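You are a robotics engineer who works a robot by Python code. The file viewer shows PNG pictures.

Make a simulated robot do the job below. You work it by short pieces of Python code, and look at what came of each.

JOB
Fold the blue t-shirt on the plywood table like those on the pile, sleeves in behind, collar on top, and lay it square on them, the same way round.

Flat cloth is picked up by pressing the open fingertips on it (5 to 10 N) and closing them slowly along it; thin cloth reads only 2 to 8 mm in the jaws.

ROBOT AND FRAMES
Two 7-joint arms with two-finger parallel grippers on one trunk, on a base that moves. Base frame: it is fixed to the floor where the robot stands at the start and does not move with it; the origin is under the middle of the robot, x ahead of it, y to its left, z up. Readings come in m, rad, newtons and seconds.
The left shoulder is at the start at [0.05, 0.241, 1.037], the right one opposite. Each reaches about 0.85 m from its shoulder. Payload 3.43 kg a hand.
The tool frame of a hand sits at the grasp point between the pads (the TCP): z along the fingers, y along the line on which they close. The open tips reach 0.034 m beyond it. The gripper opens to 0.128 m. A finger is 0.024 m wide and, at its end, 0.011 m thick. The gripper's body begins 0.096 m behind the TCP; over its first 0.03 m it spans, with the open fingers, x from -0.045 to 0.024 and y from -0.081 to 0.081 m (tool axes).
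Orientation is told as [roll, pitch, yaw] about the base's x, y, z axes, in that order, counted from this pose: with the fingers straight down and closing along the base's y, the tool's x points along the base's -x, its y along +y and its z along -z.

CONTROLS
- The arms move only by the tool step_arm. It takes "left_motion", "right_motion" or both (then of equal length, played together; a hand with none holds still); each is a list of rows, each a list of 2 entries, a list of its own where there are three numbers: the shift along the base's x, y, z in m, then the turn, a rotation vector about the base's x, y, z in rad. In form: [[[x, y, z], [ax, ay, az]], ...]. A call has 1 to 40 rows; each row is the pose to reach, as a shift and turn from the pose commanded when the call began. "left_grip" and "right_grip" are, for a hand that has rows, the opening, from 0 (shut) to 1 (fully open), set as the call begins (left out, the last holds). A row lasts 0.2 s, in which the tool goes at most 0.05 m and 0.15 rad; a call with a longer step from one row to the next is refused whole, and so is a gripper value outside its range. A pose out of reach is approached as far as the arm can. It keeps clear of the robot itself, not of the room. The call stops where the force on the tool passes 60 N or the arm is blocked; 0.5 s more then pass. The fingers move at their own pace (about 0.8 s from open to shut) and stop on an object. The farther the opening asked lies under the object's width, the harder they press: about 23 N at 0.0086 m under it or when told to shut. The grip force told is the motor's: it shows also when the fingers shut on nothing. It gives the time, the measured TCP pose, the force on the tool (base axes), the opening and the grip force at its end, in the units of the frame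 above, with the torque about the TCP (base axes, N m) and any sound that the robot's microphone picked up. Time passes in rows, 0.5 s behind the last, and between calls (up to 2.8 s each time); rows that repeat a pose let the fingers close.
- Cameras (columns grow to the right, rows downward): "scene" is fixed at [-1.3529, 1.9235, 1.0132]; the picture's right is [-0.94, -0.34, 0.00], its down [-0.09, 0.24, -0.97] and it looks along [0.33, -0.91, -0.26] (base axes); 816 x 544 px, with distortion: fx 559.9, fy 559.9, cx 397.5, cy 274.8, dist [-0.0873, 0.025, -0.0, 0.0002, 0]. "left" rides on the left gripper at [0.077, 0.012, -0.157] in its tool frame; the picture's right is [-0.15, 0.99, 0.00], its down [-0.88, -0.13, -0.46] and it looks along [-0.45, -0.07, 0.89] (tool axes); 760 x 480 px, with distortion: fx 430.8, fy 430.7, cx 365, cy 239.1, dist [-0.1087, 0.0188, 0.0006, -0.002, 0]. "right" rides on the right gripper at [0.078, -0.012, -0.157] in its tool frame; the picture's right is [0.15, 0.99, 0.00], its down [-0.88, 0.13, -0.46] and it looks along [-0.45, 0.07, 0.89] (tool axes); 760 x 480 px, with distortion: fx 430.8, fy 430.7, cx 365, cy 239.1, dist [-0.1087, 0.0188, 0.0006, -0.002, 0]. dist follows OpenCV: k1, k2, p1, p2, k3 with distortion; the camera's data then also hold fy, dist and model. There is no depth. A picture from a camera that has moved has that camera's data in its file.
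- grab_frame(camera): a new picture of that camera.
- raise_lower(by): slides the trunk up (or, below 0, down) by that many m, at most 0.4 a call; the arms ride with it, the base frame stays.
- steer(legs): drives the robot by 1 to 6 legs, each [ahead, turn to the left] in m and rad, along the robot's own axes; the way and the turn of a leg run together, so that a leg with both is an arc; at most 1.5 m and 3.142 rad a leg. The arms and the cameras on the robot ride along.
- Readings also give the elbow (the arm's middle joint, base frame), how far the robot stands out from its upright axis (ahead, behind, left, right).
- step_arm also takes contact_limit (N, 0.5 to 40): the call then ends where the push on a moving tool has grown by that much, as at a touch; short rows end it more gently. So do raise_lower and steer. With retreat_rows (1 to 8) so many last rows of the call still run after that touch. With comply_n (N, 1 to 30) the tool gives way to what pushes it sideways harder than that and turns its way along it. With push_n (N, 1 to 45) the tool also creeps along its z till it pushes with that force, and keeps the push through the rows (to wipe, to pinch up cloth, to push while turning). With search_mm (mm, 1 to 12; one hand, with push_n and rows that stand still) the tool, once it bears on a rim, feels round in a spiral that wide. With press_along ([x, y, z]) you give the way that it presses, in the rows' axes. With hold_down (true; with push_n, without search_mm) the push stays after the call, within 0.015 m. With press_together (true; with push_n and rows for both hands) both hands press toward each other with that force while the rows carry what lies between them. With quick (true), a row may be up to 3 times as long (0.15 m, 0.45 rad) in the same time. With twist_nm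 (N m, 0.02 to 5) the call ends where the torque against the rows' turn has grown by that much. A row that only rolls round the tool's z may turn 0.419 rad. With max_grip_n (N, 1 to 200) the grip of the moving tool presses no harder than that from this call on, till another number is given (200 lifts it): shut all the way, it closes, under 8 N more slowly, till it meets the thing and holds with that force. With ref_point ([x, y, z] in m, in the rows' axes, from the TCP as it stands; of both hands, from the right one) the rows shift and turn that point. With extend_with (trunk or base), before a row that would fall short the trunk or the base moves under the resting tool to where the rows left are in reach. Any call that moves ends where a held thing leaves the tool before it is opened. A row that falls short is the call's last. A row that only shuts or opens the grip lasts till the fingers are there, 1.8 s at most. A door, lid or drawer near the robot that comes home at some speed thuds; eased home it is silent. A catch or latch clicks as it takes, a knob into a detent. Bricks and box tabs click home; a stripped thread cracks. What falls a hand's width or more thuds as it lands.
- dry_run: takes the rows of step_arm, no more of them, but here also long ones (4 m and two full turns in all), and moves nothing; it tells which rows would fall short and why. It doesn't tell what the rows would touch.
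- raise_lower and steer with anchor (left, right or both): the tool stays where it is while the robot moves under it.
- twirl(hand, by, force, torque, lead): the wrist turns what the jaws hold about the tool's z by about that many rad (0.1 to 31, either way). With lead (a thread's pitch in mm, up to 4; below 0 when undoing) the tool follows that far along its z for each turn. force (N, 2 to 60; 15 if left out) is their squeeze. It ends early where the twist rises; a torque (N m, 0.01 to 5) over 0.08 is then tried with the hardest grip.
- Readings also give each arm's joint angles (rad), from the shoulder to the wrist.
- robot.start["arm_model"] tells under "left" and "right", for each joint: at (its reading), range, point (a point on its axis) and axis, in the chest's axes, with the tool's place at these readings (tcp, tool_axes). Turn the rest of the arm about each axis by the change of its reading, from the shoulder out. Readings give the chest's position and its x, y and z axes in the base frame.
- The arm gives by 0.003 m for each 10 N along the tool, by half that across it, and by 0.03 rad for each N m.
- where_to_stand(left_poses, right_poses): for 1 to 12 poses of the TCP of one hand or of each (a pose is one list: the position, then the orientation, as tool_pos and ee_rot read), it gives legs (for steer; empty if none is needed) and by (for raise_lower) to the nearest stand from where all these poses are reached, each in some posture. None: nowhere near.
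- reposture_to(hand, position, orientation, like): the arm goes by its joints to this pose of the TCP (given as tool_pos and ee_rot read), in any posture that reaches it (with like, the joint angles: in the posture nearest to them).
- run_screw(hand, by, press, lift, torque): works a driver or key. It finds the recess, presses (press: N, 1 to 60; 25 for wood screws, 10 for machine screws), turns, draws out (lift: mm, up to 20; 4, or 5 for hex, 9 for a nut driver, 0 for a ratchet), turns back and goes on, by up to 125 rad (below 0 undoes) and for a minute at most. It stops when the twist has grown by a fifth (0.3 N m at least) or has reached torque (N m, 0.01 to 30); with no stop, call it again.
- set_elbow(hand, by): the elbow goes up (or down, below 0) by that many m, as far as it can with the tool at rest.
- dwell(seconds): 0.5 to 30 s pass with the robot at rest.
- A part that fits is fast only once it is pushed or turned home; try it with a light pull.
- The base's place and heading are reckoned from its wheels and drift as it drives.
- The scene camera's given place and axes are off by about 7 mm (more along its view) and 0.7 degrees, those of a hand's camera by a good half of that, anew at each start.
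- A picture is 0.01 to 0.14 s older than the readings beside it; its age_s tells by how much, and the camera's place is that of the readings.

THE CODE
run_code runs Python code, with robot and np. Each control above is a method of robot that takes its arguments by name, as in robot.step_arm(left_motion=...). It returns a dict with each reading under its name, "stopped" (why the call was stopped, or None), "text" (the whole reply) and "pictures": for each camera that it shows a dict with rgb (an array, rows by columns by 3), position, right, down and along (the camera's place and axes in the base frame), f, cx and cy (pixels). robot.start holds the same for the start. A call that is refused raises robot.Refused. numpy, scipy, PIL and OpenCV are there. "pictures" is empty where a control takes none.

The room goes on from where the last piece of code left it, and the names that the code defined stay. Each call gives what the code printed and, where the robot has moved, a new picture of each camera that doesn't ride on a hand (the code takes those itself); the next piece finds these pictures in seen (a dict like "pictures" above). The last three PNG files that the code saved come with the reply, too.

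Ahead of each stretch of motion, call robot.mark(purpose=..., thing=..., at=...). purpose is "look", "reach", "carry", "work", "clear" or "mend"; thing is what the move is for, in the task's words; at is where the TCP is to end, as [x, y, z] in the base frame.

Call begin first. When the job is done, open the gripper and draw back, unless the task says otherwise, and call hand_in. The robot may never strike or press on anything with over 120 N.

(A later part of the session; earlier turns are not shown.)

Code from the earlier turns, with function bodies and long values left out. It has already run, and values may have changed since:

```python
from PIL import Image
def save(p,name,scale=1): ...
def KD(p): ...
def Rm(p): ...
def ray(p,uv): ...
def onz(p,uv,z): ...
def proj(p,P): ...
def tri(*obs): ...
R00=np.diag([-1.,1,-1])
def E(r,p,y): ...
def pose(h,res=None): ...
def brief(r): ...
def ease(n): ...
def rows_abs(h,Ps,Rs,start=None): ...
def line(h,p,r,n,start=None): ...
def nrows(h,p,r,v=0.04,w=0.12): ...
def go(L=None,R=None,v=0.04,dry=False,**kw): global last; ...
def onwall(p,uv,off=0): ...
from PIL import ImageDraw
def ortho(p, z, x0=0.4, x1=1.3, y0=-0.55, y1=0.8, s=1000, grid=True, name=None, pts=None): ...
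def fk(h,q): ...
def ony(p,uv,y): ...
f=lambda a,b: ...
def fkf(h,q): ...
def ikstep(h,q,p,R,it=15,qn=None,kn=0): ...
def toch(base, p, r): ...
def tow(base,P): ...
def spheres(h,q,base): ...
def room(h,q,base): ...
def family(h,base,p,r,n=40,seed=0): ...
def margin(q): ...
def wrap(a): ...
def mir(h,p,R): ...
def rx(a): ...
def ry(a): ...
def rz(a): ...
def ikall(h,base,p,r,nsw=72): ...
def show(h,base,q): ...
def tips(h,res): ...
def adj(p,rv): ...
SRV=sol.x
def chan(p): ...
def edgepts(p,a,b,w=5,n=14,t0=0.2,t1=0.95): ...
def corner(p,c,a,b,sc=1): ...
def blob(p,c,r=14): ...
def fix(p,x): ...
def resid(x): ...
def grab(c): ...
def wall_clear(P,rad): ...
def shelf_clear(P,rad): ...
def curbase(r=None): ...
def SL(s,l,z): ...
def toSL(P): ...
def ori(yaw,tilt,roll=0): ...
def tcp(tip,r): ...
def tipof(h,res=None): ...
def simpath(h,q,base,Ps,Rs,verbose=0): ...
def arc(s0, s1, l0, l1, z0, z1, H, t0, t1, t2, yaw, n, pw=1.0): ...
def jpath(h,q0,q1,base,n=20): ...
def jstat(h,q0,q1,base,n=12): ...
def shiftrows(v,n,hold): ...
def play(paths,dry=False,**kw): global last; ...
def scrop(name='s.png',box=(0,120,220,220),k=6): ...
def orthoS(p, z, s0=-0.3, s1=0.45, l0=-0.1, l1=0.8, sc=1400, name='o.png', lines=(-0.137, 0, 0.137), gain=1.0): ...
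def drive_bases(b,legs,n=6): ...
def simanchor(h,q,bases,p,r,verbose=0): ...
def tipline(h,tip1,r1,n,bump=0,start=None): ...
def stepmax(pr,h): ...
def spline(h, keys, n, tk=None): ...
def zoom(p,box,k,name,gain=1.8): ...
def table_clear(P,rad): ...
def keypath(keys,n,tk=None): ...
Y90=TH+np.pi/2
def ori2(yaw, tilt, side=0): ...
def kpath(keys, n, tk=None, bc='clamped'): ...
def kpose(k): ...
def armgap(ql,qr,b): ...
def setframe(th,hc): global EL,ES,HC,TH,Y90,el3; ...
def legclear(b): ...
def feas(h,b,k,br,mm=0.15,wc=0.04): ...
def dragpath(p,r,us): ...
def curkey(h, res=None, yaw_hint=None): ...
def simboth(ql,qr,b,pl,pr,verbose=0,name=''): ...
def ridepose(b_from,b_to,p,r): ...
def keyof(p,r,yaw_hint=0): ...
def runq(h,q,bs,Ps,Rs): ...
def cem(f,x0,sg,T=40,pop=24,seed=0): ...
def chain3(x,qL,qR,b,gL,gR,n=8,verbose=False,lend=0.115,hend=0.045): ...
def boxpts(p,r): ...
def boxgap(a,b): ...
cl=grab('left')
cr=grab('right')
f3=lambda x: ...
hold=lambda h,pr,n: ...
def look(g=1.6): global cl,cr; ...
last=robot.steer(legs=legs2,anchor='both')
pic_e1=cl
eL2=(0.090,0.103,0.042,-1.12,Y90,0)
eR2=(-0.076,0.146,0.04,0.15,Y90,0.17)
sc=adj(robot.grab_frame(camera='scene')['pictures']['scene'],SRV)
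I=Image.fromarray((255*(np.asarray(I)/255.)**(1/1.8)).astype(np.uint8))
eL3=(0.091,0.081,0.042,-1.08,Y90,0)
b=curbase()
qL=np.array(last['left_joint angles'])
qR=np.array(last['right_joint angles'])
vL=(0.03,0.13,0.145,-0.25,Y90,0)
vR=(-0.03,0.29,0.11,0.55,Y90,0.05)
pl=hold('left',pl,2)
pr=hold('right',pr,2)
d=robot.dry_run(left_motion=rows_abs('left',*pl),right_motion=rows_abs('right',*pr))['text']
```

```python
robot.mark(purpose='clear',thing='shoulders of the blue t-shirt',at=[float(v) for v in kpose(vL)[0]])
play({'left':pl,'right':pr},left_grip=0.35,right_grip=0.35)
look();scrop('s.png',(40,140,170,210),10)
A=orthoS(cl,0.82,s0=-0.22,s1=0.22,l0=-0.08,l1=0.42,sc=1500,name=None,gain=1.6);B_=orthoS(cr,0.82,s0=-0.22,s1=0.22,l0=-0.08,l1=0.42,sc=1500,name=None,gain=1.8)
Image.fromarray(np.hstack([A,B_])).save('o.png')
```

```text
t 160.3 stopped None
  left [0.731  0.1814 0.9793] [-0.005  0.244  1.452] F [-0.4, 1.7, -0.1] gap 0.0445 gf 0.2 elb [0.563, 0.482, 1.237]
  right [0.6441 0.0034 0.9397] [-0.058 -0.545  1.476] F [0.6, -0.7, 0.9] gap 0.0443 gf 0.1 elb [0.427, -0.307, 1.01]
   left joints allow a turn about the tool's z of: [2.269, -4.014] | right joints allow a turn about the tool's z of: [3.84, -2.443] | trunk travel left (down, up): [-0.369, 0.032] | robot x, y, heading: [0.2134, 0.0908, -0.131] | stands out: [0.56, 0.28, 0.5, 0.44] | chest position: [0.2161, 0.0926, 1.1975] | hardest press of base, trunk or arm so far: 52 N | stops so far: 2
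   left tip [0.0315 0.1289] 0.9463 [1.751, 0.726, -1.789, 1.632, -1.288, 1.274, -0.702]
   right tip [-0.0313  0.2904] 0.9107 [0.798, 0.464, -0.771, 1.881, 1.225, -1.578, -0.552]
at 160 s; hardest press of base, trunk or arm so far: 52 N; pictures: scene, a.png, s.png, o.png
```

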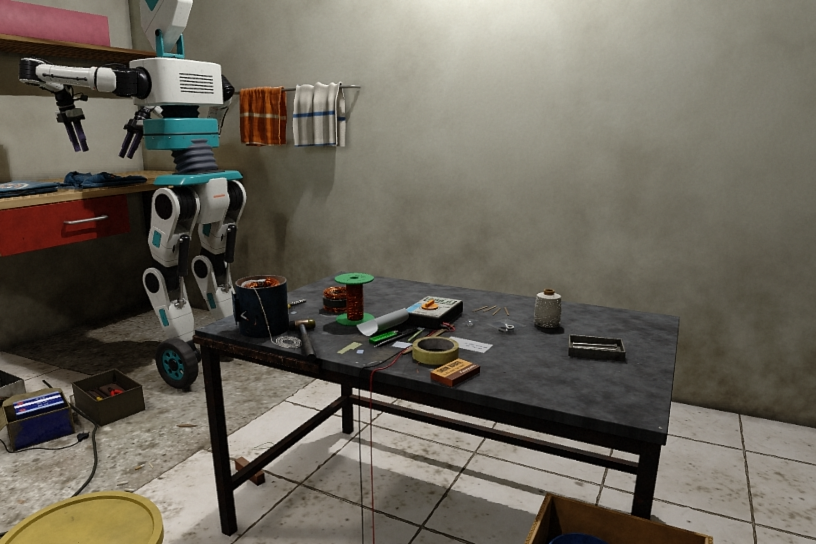

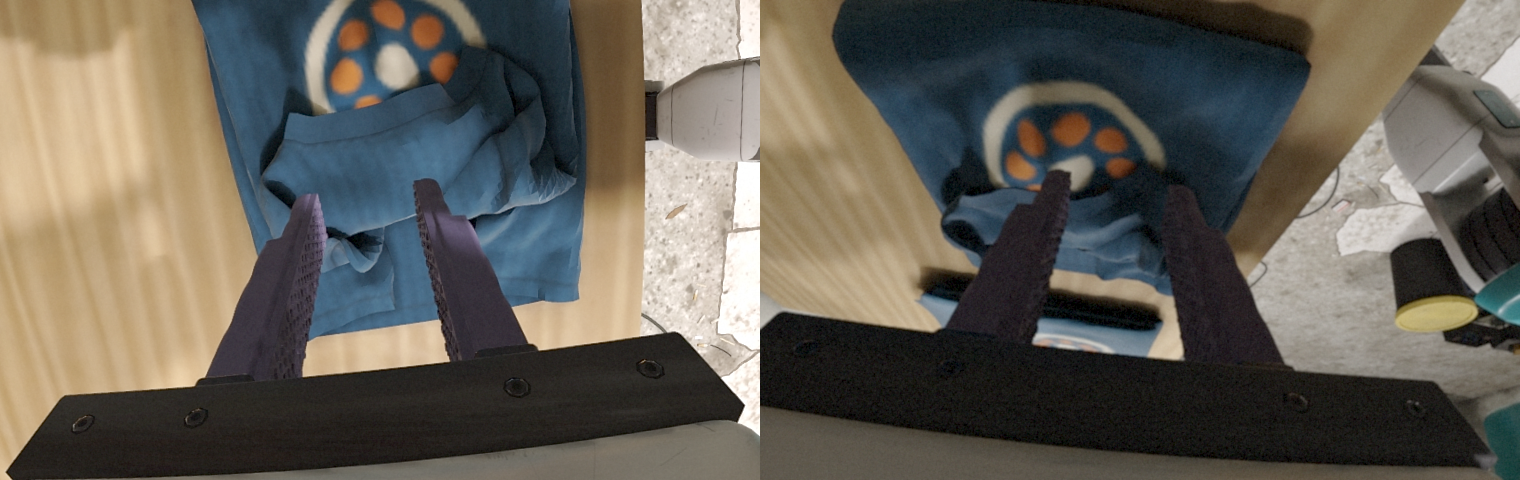

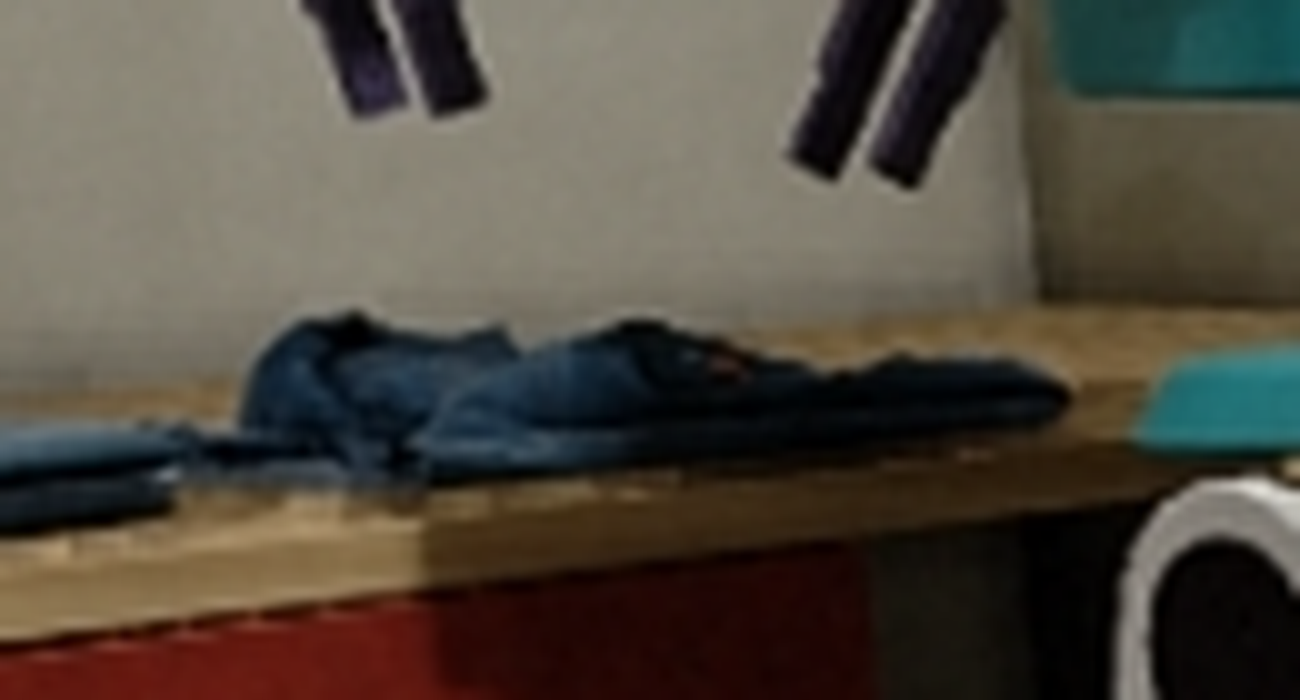

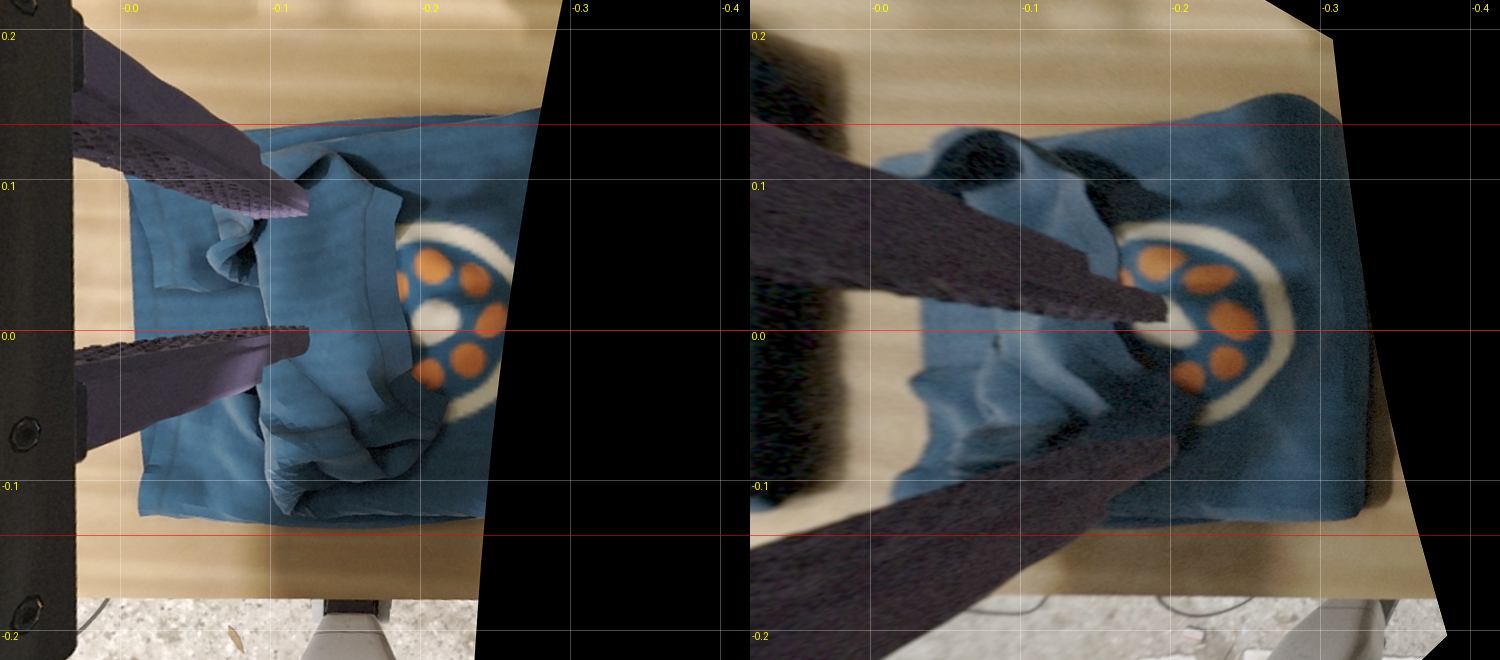

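```python
for n,a,b_ in(('dot far',(352,35),(271,137)),('dot low',(387,14),(310,128)),('dot near',(427,33),(349,142)),('dot near2',(444,67),(360,167)),('dot far2',(345,76),(260,166))):
    X,e=tri((cl,a),(cr,b_));print(n,toSL(X).round(3),X[2].round(3),e)
zoom(cl,(190,0,600,340),3,'z.png',gain=1.8);zoom(cr,(60,0,560,340),2.6,'z2.png',gain=2.4)
```

```text
dot far [[0.033 0.235]] 0.826 [0.0007, 0.0007]
dot low [[0.006 0.247]] 0.823 [0.0006, 0.0006]
dot near [[-0.021  0.232]] 0.815 [0.0, 0.0]
dot near2 [[-0.031  0.206]] 0.814 [0.0004, 0.0004]
dot far2 [[0.041 0.207]] 0.83 [0.0007, 0.0007]
at 160 s; hardest press of base, trunk or arm so far: 52 N; pictures: z.png, z2.png
```

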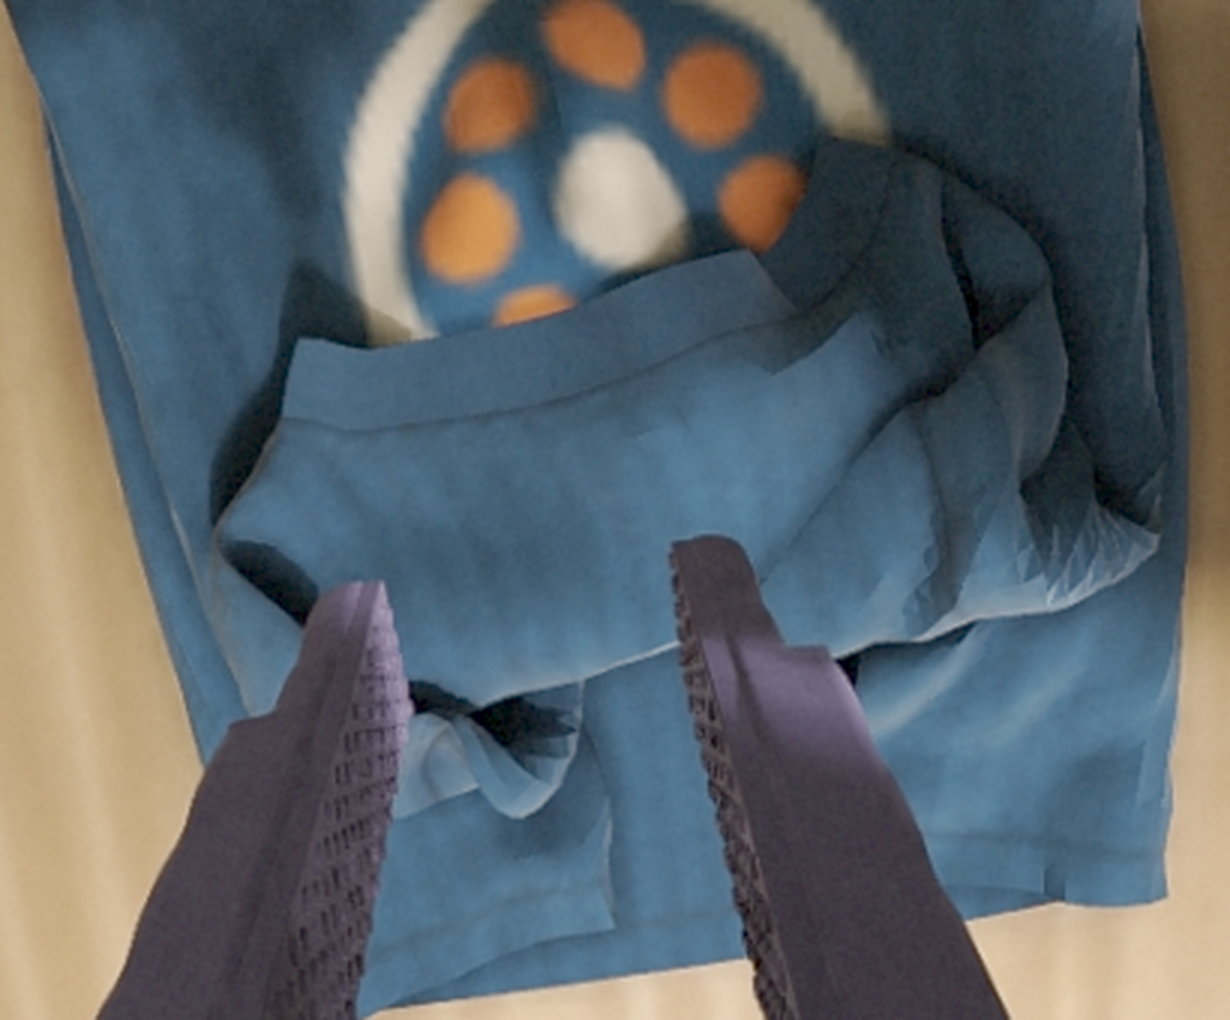

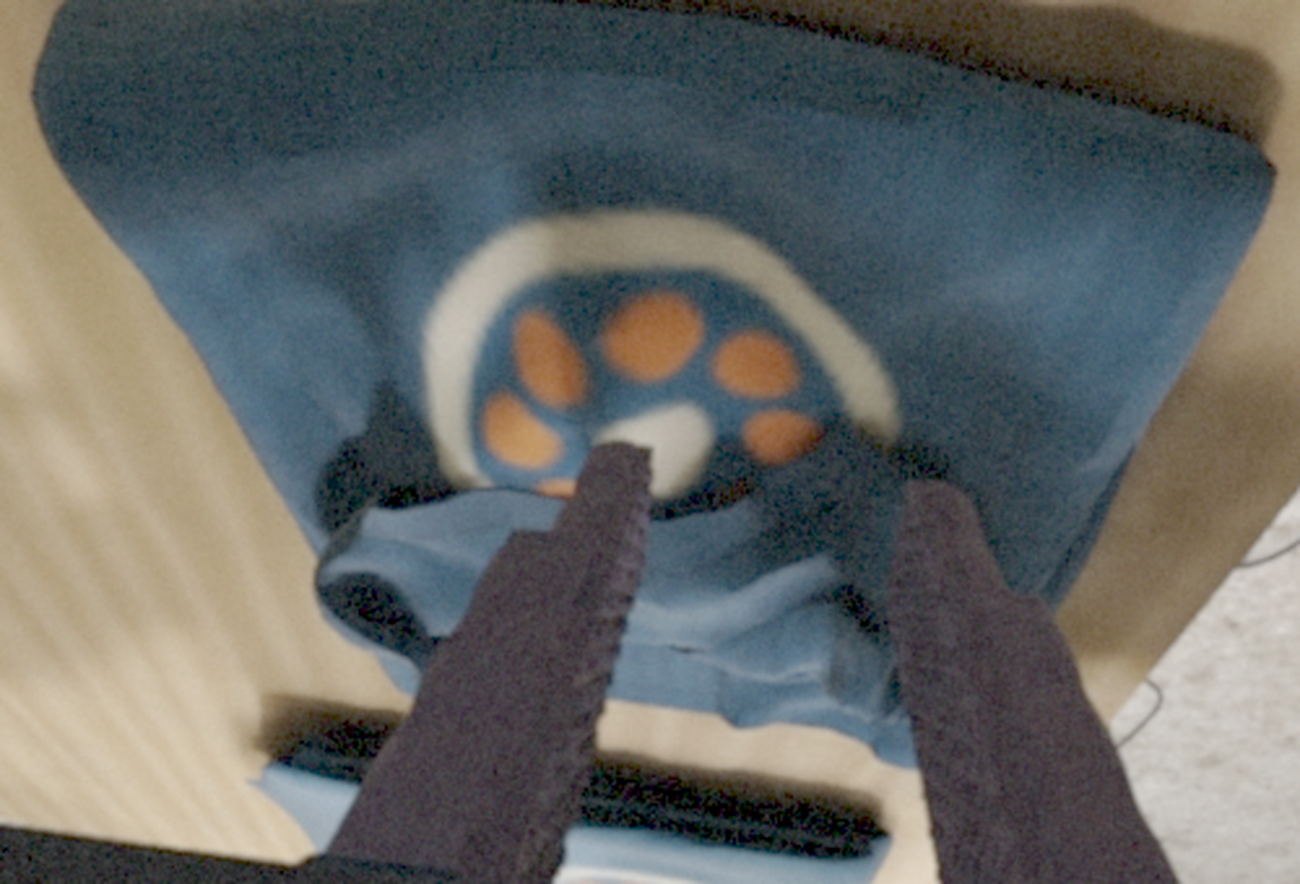

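```python
b=curbase();qL=np.array(last['left_joint angles']);qR=np.array(last['right_joint angles'])
kL=keyof(*pose('left'),yaw_hint=Y90);kR=keyof(*pose('right'),yaw_hint=Y90);print(np.round(kL,3),np.round(kR,3))
sL=(0.092,0.228,0.028,0,Y90,-0.15);sR=(-0.058,0.252,0.0185,0.08,Y90,0.1)
pl=kpath([kL,(0.085,0.21,0.085,-0.08,Y90,-0.13),sL],12,[0,0.6,1]);pr=kpath([kR,(-0.053,0.262,0.055,0.25,Y90,0.1),sR],12,[0,0.6,1])
qL1,qR1=simboth(qL,qR,b,pl,pr,name='to start',verbose=6);print(min(boxgap((a,c),(d,e)) for a,c,d,e in zip(*pl,*pr)))
KL=[sL,(0.092,0.16,0.028,0,Y90,-0.15),(0.094,0.07,0.027,0.05,Y90,-0.12),(0.096,-0.005,0.021,0.15,Y90,-0.1),(0.096,-0.04,0.024,0.2,Y90,-0.1)]
KR=[sR,(-0.058,0.19,0.0185,0.1,Y90,0.1),(-0.064,0.10,0.027,0.35,Y90,0.12),(-0.07,0.005,0.028,0.65,Y90,0.1),(-0.072,-0.035,0.031,0.75,Y90,0.1)]
tk=[0,0.3,0.56,0.8,1]
bl=kpath(KL,20,tk);br=kpath(KR,20,tk)
simboth(qL1,qR1,b,bl,br,name='brush',verbose=5);print(min(boxgap((a,c),(d,e)) for a,c,d,e in zip(*bl,*br)))
def lowest(p,r,gap):
    R=r.as_matrix()@R00;return [round(min((p+R@[x,sg*y,0.034])[2] for x in(-0.012,0.012) for y in(gap/2,gap/2+0.011)),4) for sg in(-1,1)]
for i in range(0,20,2):print(np.round(keyof(bl[0][i],bl[1][i],Y90)[1],3),lowest(bl[0][i],bl[1][i],0.02),np.round(keyof(br[0][i],br[1][i],Y90)[1],3),lowest(br[0][i],br[1][i],0.044))
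```

```text
[ 0.032  0.129  0.145 -0.244  1.453  0.005] [-0.031  0.29   0.11   0.546  1.446  0.05 ]
== to start steps [(np.float64(0.022), 0.039), (np.float64(0.013), 0.058)]
left maxerr 0.0000 minmargin 0.37 wall 0.537 shelf 0.181 table 0.094
     [ 1.75  0.7  -1.79  1.61 -1.28  1.28 -0.7 ] [0.    0.729 0.674 0.196 0.208] [0.57 0.48 1.24]
     [ 1.62  0.19 -1.83  0.97 -1.24  1.42 -0.82] [0.    0.584 0.574 0.192 0.154] [0.61 0.32 1.21]
     [ 1.49 -0.04 -1.88  0.63 -1.27  1.44 -0.93] [0.    0.366 0.537 0.245 0.094] [0.6  0.26 1.17]
right maxerr 0.0000 minmargin 0.24 wall 0.075 shelf 0.292 table 0.085
     [ 0.8   0.47 -0.78  1.89  1.22 -1.58 -0.54] [0.    0.428 0.075 0.292 0.137] [ 0.43 -0.31  1.01]
     [ 0.86  0.3  -1.03  1.87  0.95 -1.7  -0.35] [0.    0.305 0.129 0.334 0.121] [ 0.46 -0.26  1.01]
     [ 0.89  0.17 -1.17  1.73  0.84 -1.77 -0.29] [0.    0.235 0.174 0.361 0.085] [ 0.47 -0.22  1.01]
   armgap (np.float64(0.021), (8, 9)) at 11 q6R -1.77 q2 -0.04 0.17
0.0214
== brush steps [(np.float64(0.017), 0.022), (np.float64(0.019), 0.067)]
left maxerr 0.0000 minmargin 0.38 wall 0.540 shelf 0.245 table 0.086
     [ 1.49 -0.03 -1.88  0.64 -1.27  1.44 -0.92] [0.    0.375 0.54  0.245 0.094] [0.6  0.26 1.17]
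     [ 1.52  0.17 -1.9   0.84 -1.29  1.41 -0.94] [0.    0.574 0.605 0.245 0.094] [0.61 0.32 1.18]
     [ 1.56  0.37 -1.94  0.99 -1.34  1.38 -0.98] [0.    0.627 0.682 0.247 0.093] [0.6  0.38 1.19]
     [ 1.57  0.47 -2.    1.03 -1.42  1.37 -1.03] [0.    0.564 0.69  0.256 0.086] [0.6  0.41 1.19]
     [ 1.59  0.5  -2.03  1.03 -1.45  1.38 -1.06] [0.    0.537 0.69  0.256 0.089] [0.59 0.42 1.19]
right maxerr 0.0000 minmargin 0.15 wall 0.177 shelf 0.361 table 0.072
     [ 0.89  0.16 -1.17  1.72  0.84 -1.77 -0.28] [0.    0.235 0.177 0.361 0.085] [ 0.47 -0.22  1.01]
     [ 0.91 -0.   -1.2   1.56  0.8  -1.74 -0.26] [0.    0.271 0.208 0.363 0.085] [ 0.48 -0.17  1.01]
     [ 0.86 -0.09 -1.18  1.51  0.77 -1.52 -0.28] [0.    0.314 0.208 0.374 0.088] [ 0.48 -0.14  1.  ]
     [ 0.76 -0.18 -1.14  1.35  0.78 -1.18 -0.4 ] [0.    0.217 0.208 0.4   0.075] [ 0.46 -0.11  0.99]
     [ 0.74 -0.25 -1.13  1.24  0.79 -1.05 -0.46] [0.    0.148 0.208 0.411 0.072] [ 0.45 -0.09  0.99]
   armgap (np.float64(0.021), (8, 9)) at 0 q6R -1.77 q2 -0.03 -0.25
0.0224
0.225 [np.float64(0.8258), np.float64(0.8305)] 0.25 [np.float64(0.8206), np.float64(0.8151)]
0.207 [np.float64(0.8257), np.float64(0.8304)] 0.233 [np.float64(0.82), np.float64(0.8146)]
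0.177 [np.float64(0.8257), np.float64(0.8304)] 0.206 [np.float64(0.8199), np.float64(0.8146)]
0.143 [np.float64(0.8261), np.float64(0.8306)] 0.174 [np.float64(0.8216), np.float64(0.8159)]
0.108 [np.float64(0.8263), np.float64(0.8304)] 0.141 [np.float64(0.8245), np.float64(0.8182)]
0.073 [np.float64(0.8251), np.float64(0.8289)] 0.104 [np.float64(0.8265), np.float64(0.8199)]
0.04 [np.float64(0.822), np.float64(0.8254)] 0.063 [np.float64(0.8259), np.float64(0.8196)]
0.009 [np.float64(0.8188), np.float64(0.822)] 0.023 [np.float64(0.8243), np.float64(0.8186)]
-0.018 [np.float64(0.8184), np.float64(0.8215)] -0.011 [np.float64(0.8243), np.float64(0.8189)]
-0.037 [np.float64(0.8201), np.float64(0.8232)] -0.032 [np.float64(0.8257), np.float64(0.8203)]
at 160 s; hardest press of base, trunk or arm so far: 52 N; pictures: none, as the robot has not moved
```

```python
d=robot.dry_run(left_motion=rows_abs('left',*pl),right_motion=rows_abs('right',*pr))['text'];print(d)
if 'every row' in d:
    robot.mark(purpose='reach',thing='tucked collar end of the blue t-shirt',at=[float(v) for v in kpose(sR)[0]])
    play({'left':pl,'right':pr},left_grip=0.16)
    look(1.9);scrop('s.png',(40,140,170,210),10)
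```

```text
every row is in reach
t 163.1 stopped None
  left [0.7827 0.0665 0.8625] [0.154 0.004 1.443] F [0.1, 0.7, 1.0] gap 0.0205 gf 0.0 elb [0.6, 0.257, 1.165]
  right [0.6229 0.0604 0.8532] [-0.094 -0.082  1.452] F [-0.7, -1.2, 1.2] gap 0.0443 gf 0.1 elb [0.472, -0.218, 1.01]
   left joints allow a turn about the tool's z of: [2.094, -4.014] | right joints allow a turn about the tool's z of: [3.665, -2.967] | trunk travel left (down, up): [-0.369, 0.032] | robot x, y, heading: [0.2134, 0.0908, -0.131] | stands out: [0.65, 0.28, 0.3, 0.33] | chest position: [0.2162, 0.0926, 1.1975] | hardest press of base, trunk or arm so far: 52 N | stops so far: 2
   left tip [0.0917 0.2283] 0.8289 [1.484, -0.023, -1.864, 0.646, -1.292, 1.445, -0.923]
   right tip [-0.0577  0.2514] 0.8195 [0.892, 0.162, -1.169, 1.716, 0.845, -1.768, -0.29]
at 164 s; hardest press of base, trunk or arm so far: 52 N; pictures: scene, a.png, s.png
```

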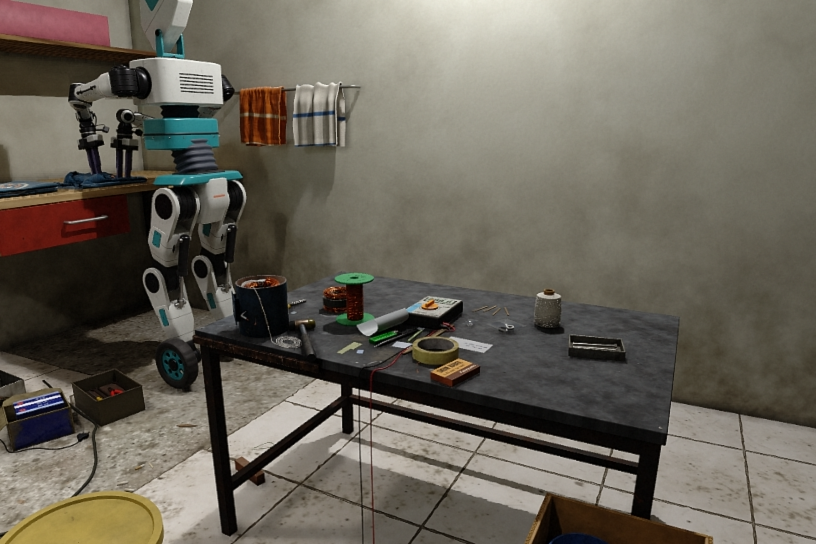

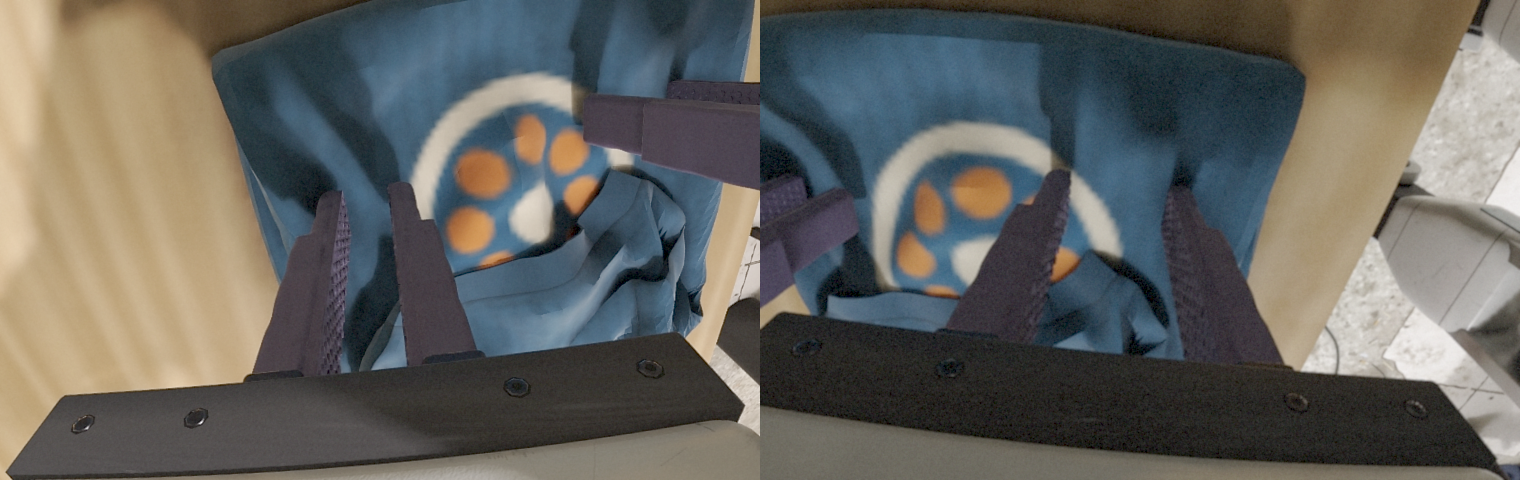

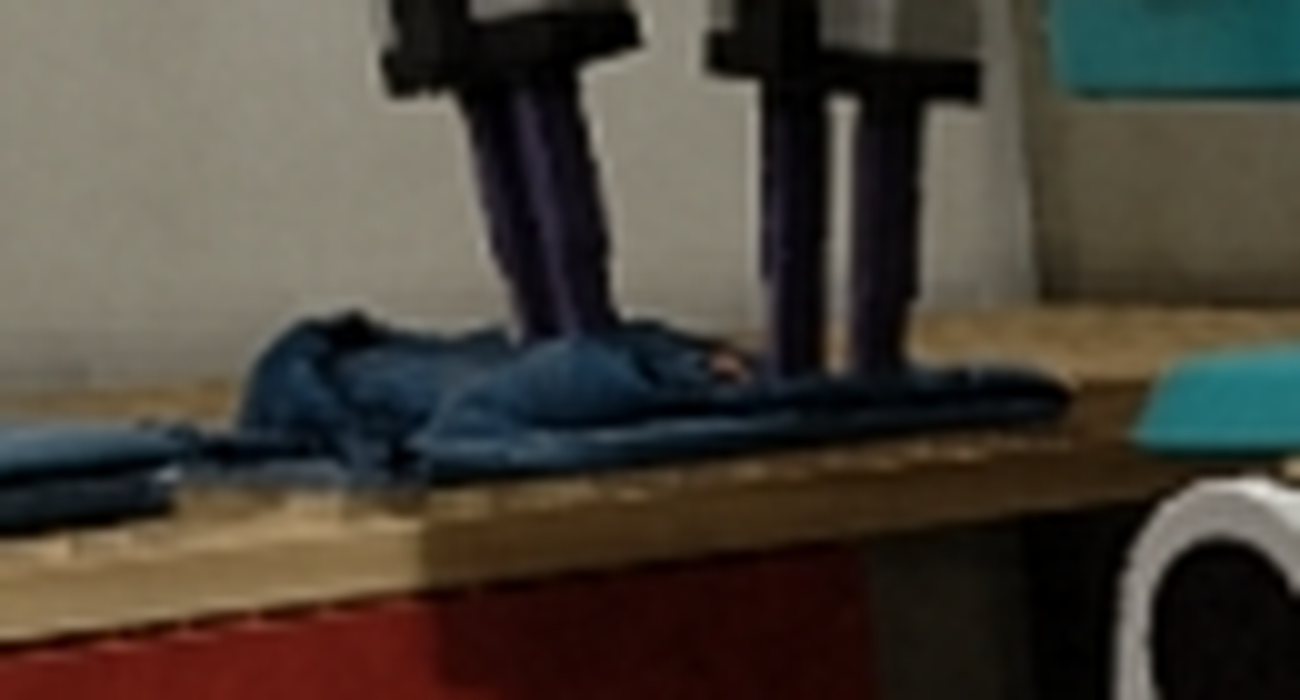

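```python
for n,a,b_ in(('near neck',(612,171),(327,250)),('dot',(483,172),(169,209)),('dot2',(568,152),(271,214))):
    X,e=tri((cl,a),(cr,b_));print(n,toSL(X).round(3),X[2].round(3),e)
for z in(0.825,0.835,0.845):print(z,toSL(onz(cr,(69,297),z)).round(3))
zoom(cl,(330,90,730,370),3.4,'z.png',gain=1.8);zoom(cr,(0,130,480,370),3,'z2.png',gain=2.2)
```

```text
near neck [[-0.047  0.22 ]] 0.817 [0.0013, 0.0013]
dot [[0.032 0.234]] 0.825 [0.0003, 0.0003]
dot2 [[-0.018  0.236]] 0.818 [0.0013, 0.0013]
0.825 [[0.105 0.16 ]]
0.835 [[0.095 0.17 ]]
0.845 [[0.085 0.181]]
at 164 s; hardest press of base, trunk or arm so far: 52 N; pictures: z.png, z2.png
```

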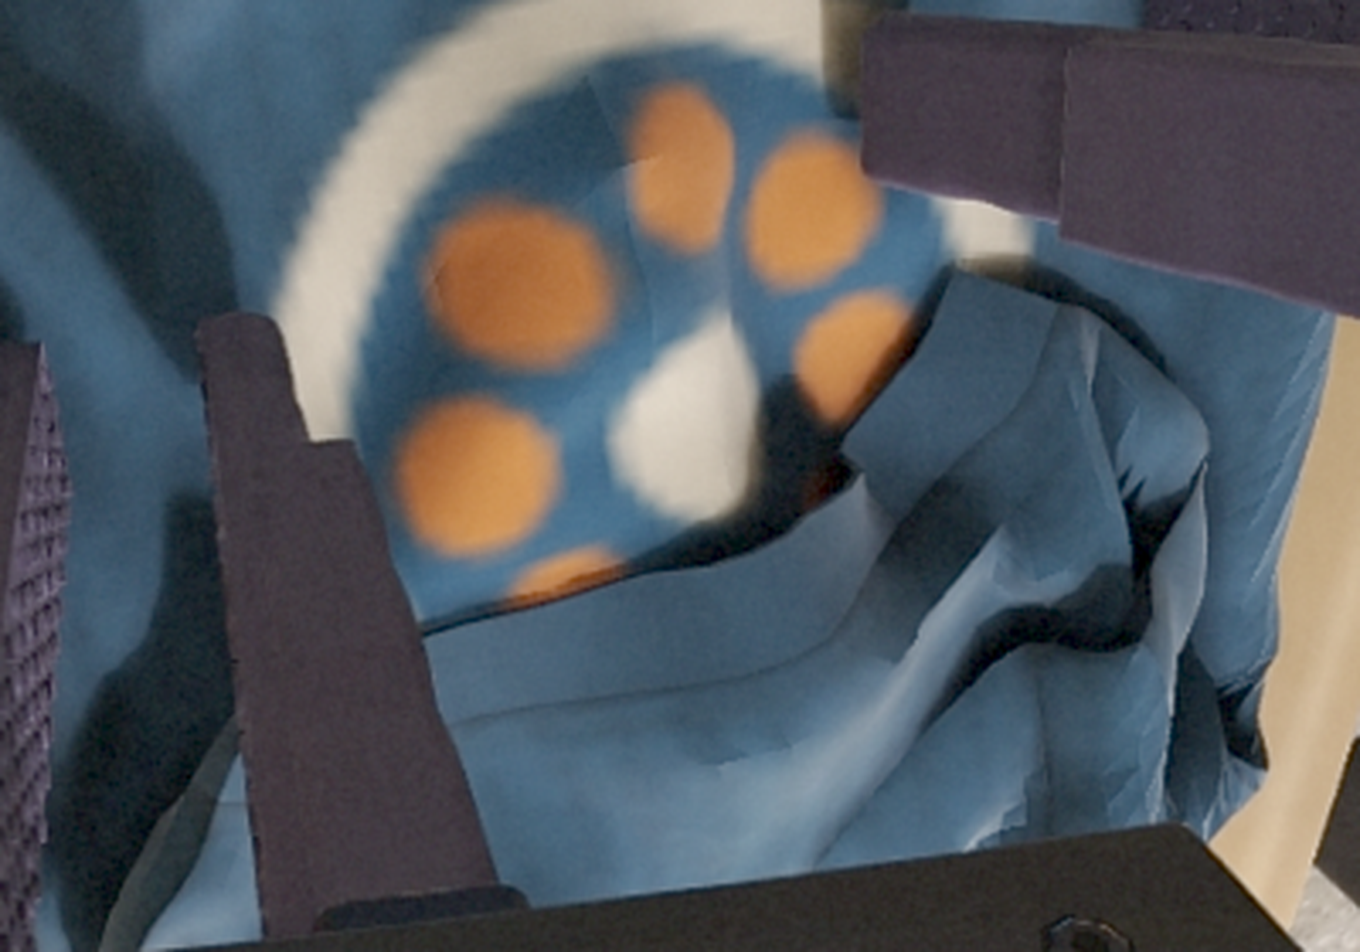

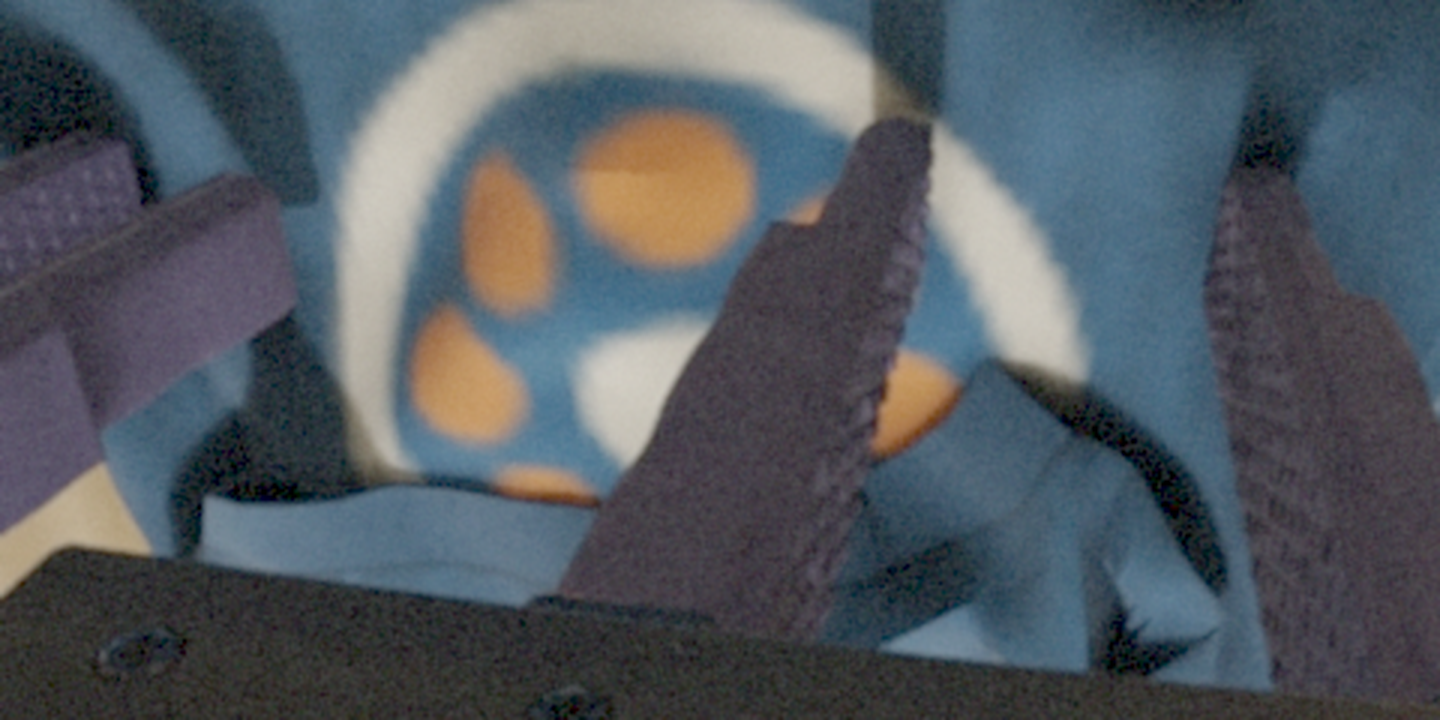

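```python
robot.mark(purpose='work',thing='blue t-shirt: brush the collar end out flat',at=[float(v) for v in br[0][-1]])
d=robot.dry_run(left_motion=rows_abs('left',*bl),right_motion=rows_abs('right',*br))['text'];print(d)
if 'every row' in d:
    play({'left':(bl[0][:10],bl[1][:10]),'right':(br[0][:10],br[1][:10])})
    look(1.9);scrop('s.png',(40,140,170,210),10)
```

```text
every row is in reach
t 166.3 stopped None
  left [0.8002 0.2022 0.8625] [ 0.124 -0.028  1.443] F [0.9, 1.0, -0.5] gap 0.0203 gf 0.2 elb [0.605, 0.373, 1.185]
  right [0.6332 0.1826 0.8587] [-0.122 -0.27   1.48 ] F [-1.1, -1.4, 0.3] gap 0.0443 gf 0.0 elb [0.48, -0.142, 1.006]
   left joints allow a turn about the tool's z of: [1.92, -4.014] | right joints allow a turn about the tool's z of: [1.92, -2.967] | trunk travel left (down, up): [-0.369, 0.032] | robot x, y, heading: [0.2134, 0.0908, -0.131] | stands out: [0.65, 0.28, 0.4, 0.3] | chest position: [0.2162, 0.0923, 1.1939] | hardest press of base, trunk or arm so far: 52 N | stops so far: 2
   left tip [0.0931 0.0904] 0.8288 [1.566, 0.351, -1.941, 0.995, -1.316, 1.375, -0.96]
   right tip [-0.0621  0.1225] 0.8262 [0.887, -0.086, -1.182, 1.511, 0.778, -1.59, -0.272]
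at 166 s; hardest press of base, trunk or arm so far: 52 N; pictures: scene, a.png, s.png
```

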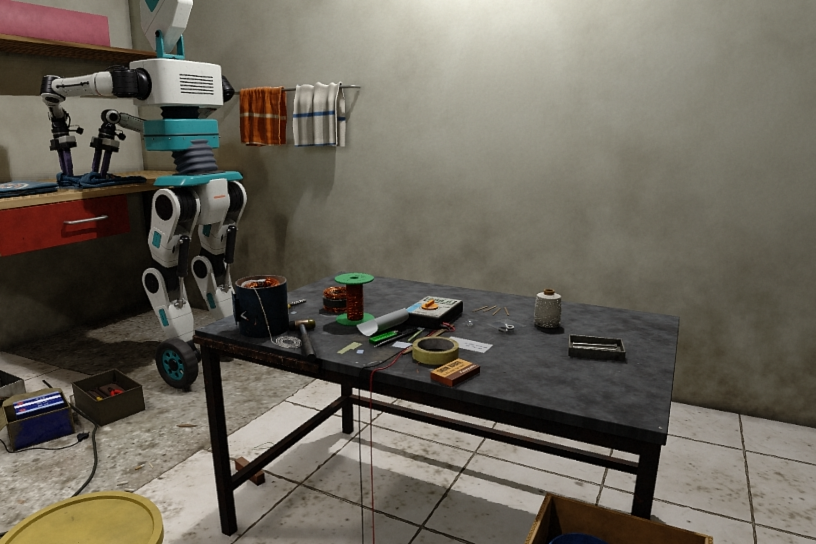

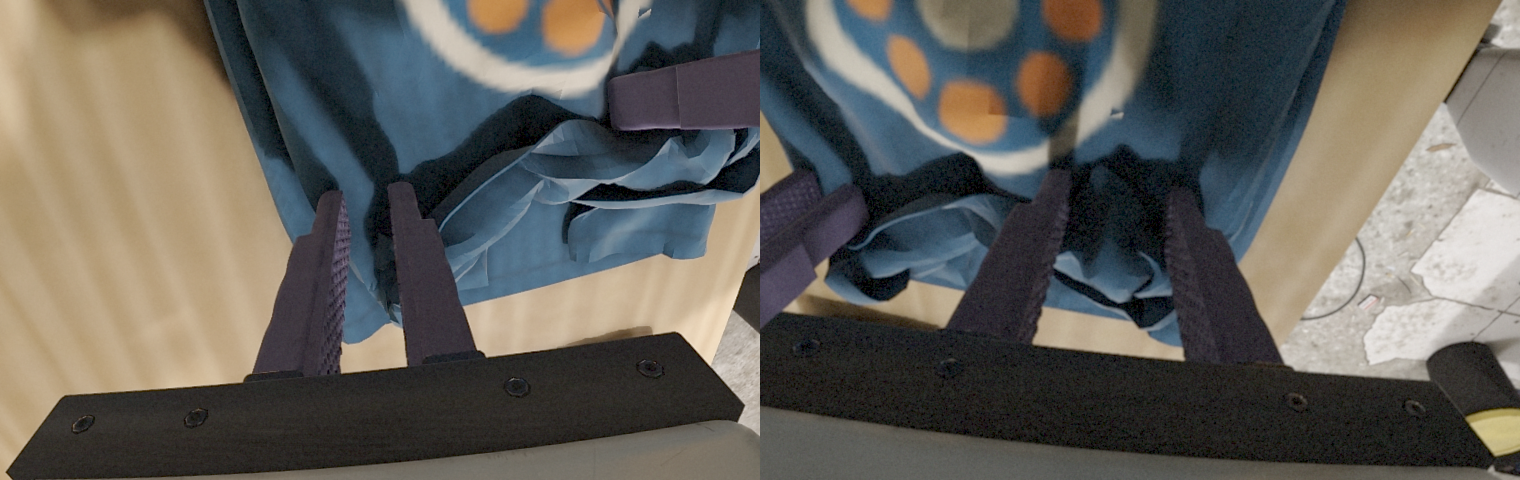

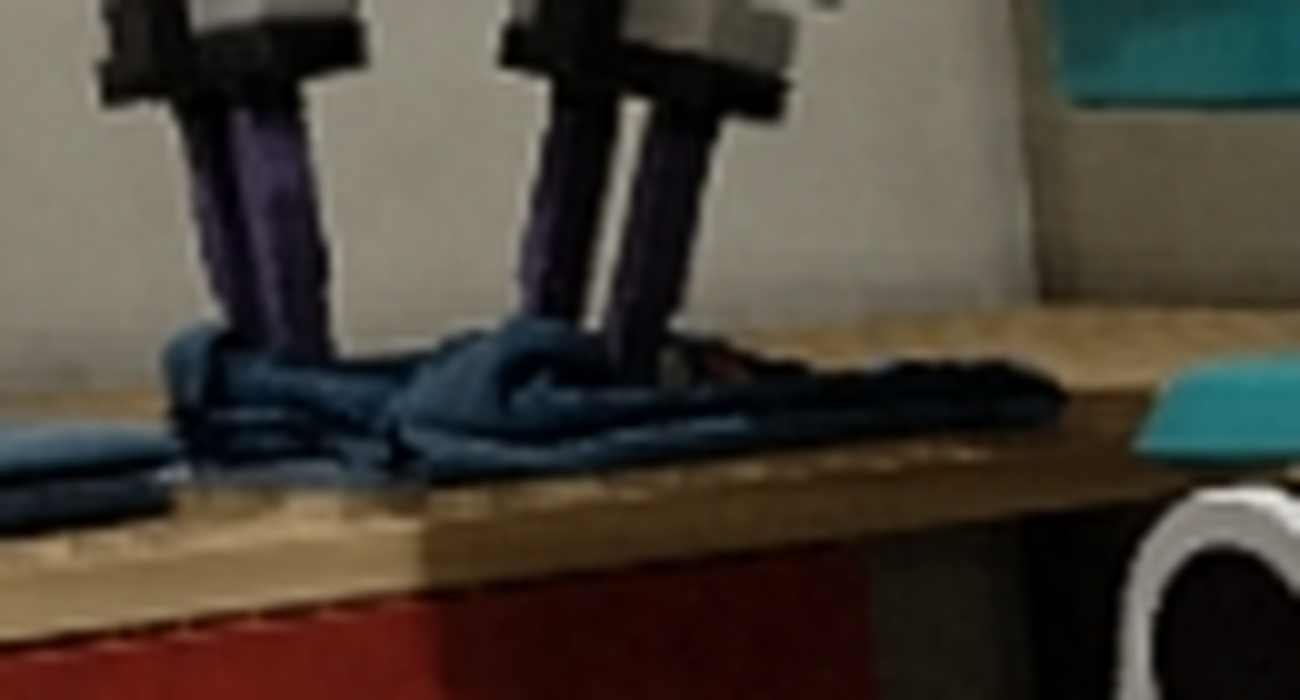

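```python
play({'left':(bl[0][10:],bl[1][10:]),'right':(br[0][10:],br[1][10:])})
look(1.9);scrop('s.png',(20,140,160,210),10)
```

```text
t 168.9 stopped None
  left [0.8184 0.3258 0.8584] [ 0.1   -0.202  1.422] F [0.1, 1.5, 0.4] gap 0.0205 gf 0.1 elb [0.593, 0.422, 1.192]
  right [0.6423 0.326  0.8567] [-0.136 -0.742  1.531] F [-0.5, -0.4, 1.8] gap 0.0443 gf 0.1 elb [0.45, -0.085, 0.982]
   left joints allow a turn about the tool's z of: [1.92, -4.014] | right joints allow a turn about the tool's z of: [0.0, -2.967] | trunk travel left (down, up): [-0.369, 0.032] | robot x, y, heading: [0.2134, 0.0908, -0.131] | stands out: [0.64, 0.28, 0.45, 0.3] | chest position: [0.2161, 0.0925, 1.1939] | hardest press of base, trunk or arm so far: 52 N | stops so far: 2
   left tip [ 0.0968 -0.0404] 0.8253 [1.595, 0.511, -2.028, 1.044, -1.454, 1.384, -1.058]
   right tip [-0.0721 -0.0348] 0.8319 [0.744, -0.26, -1.131, 1.248, 0.784, -1.058, -0.449]
at 169 s; hardest press of base, trunk or arm so far: 52 N; pictures: scene, a.png, s.png
```

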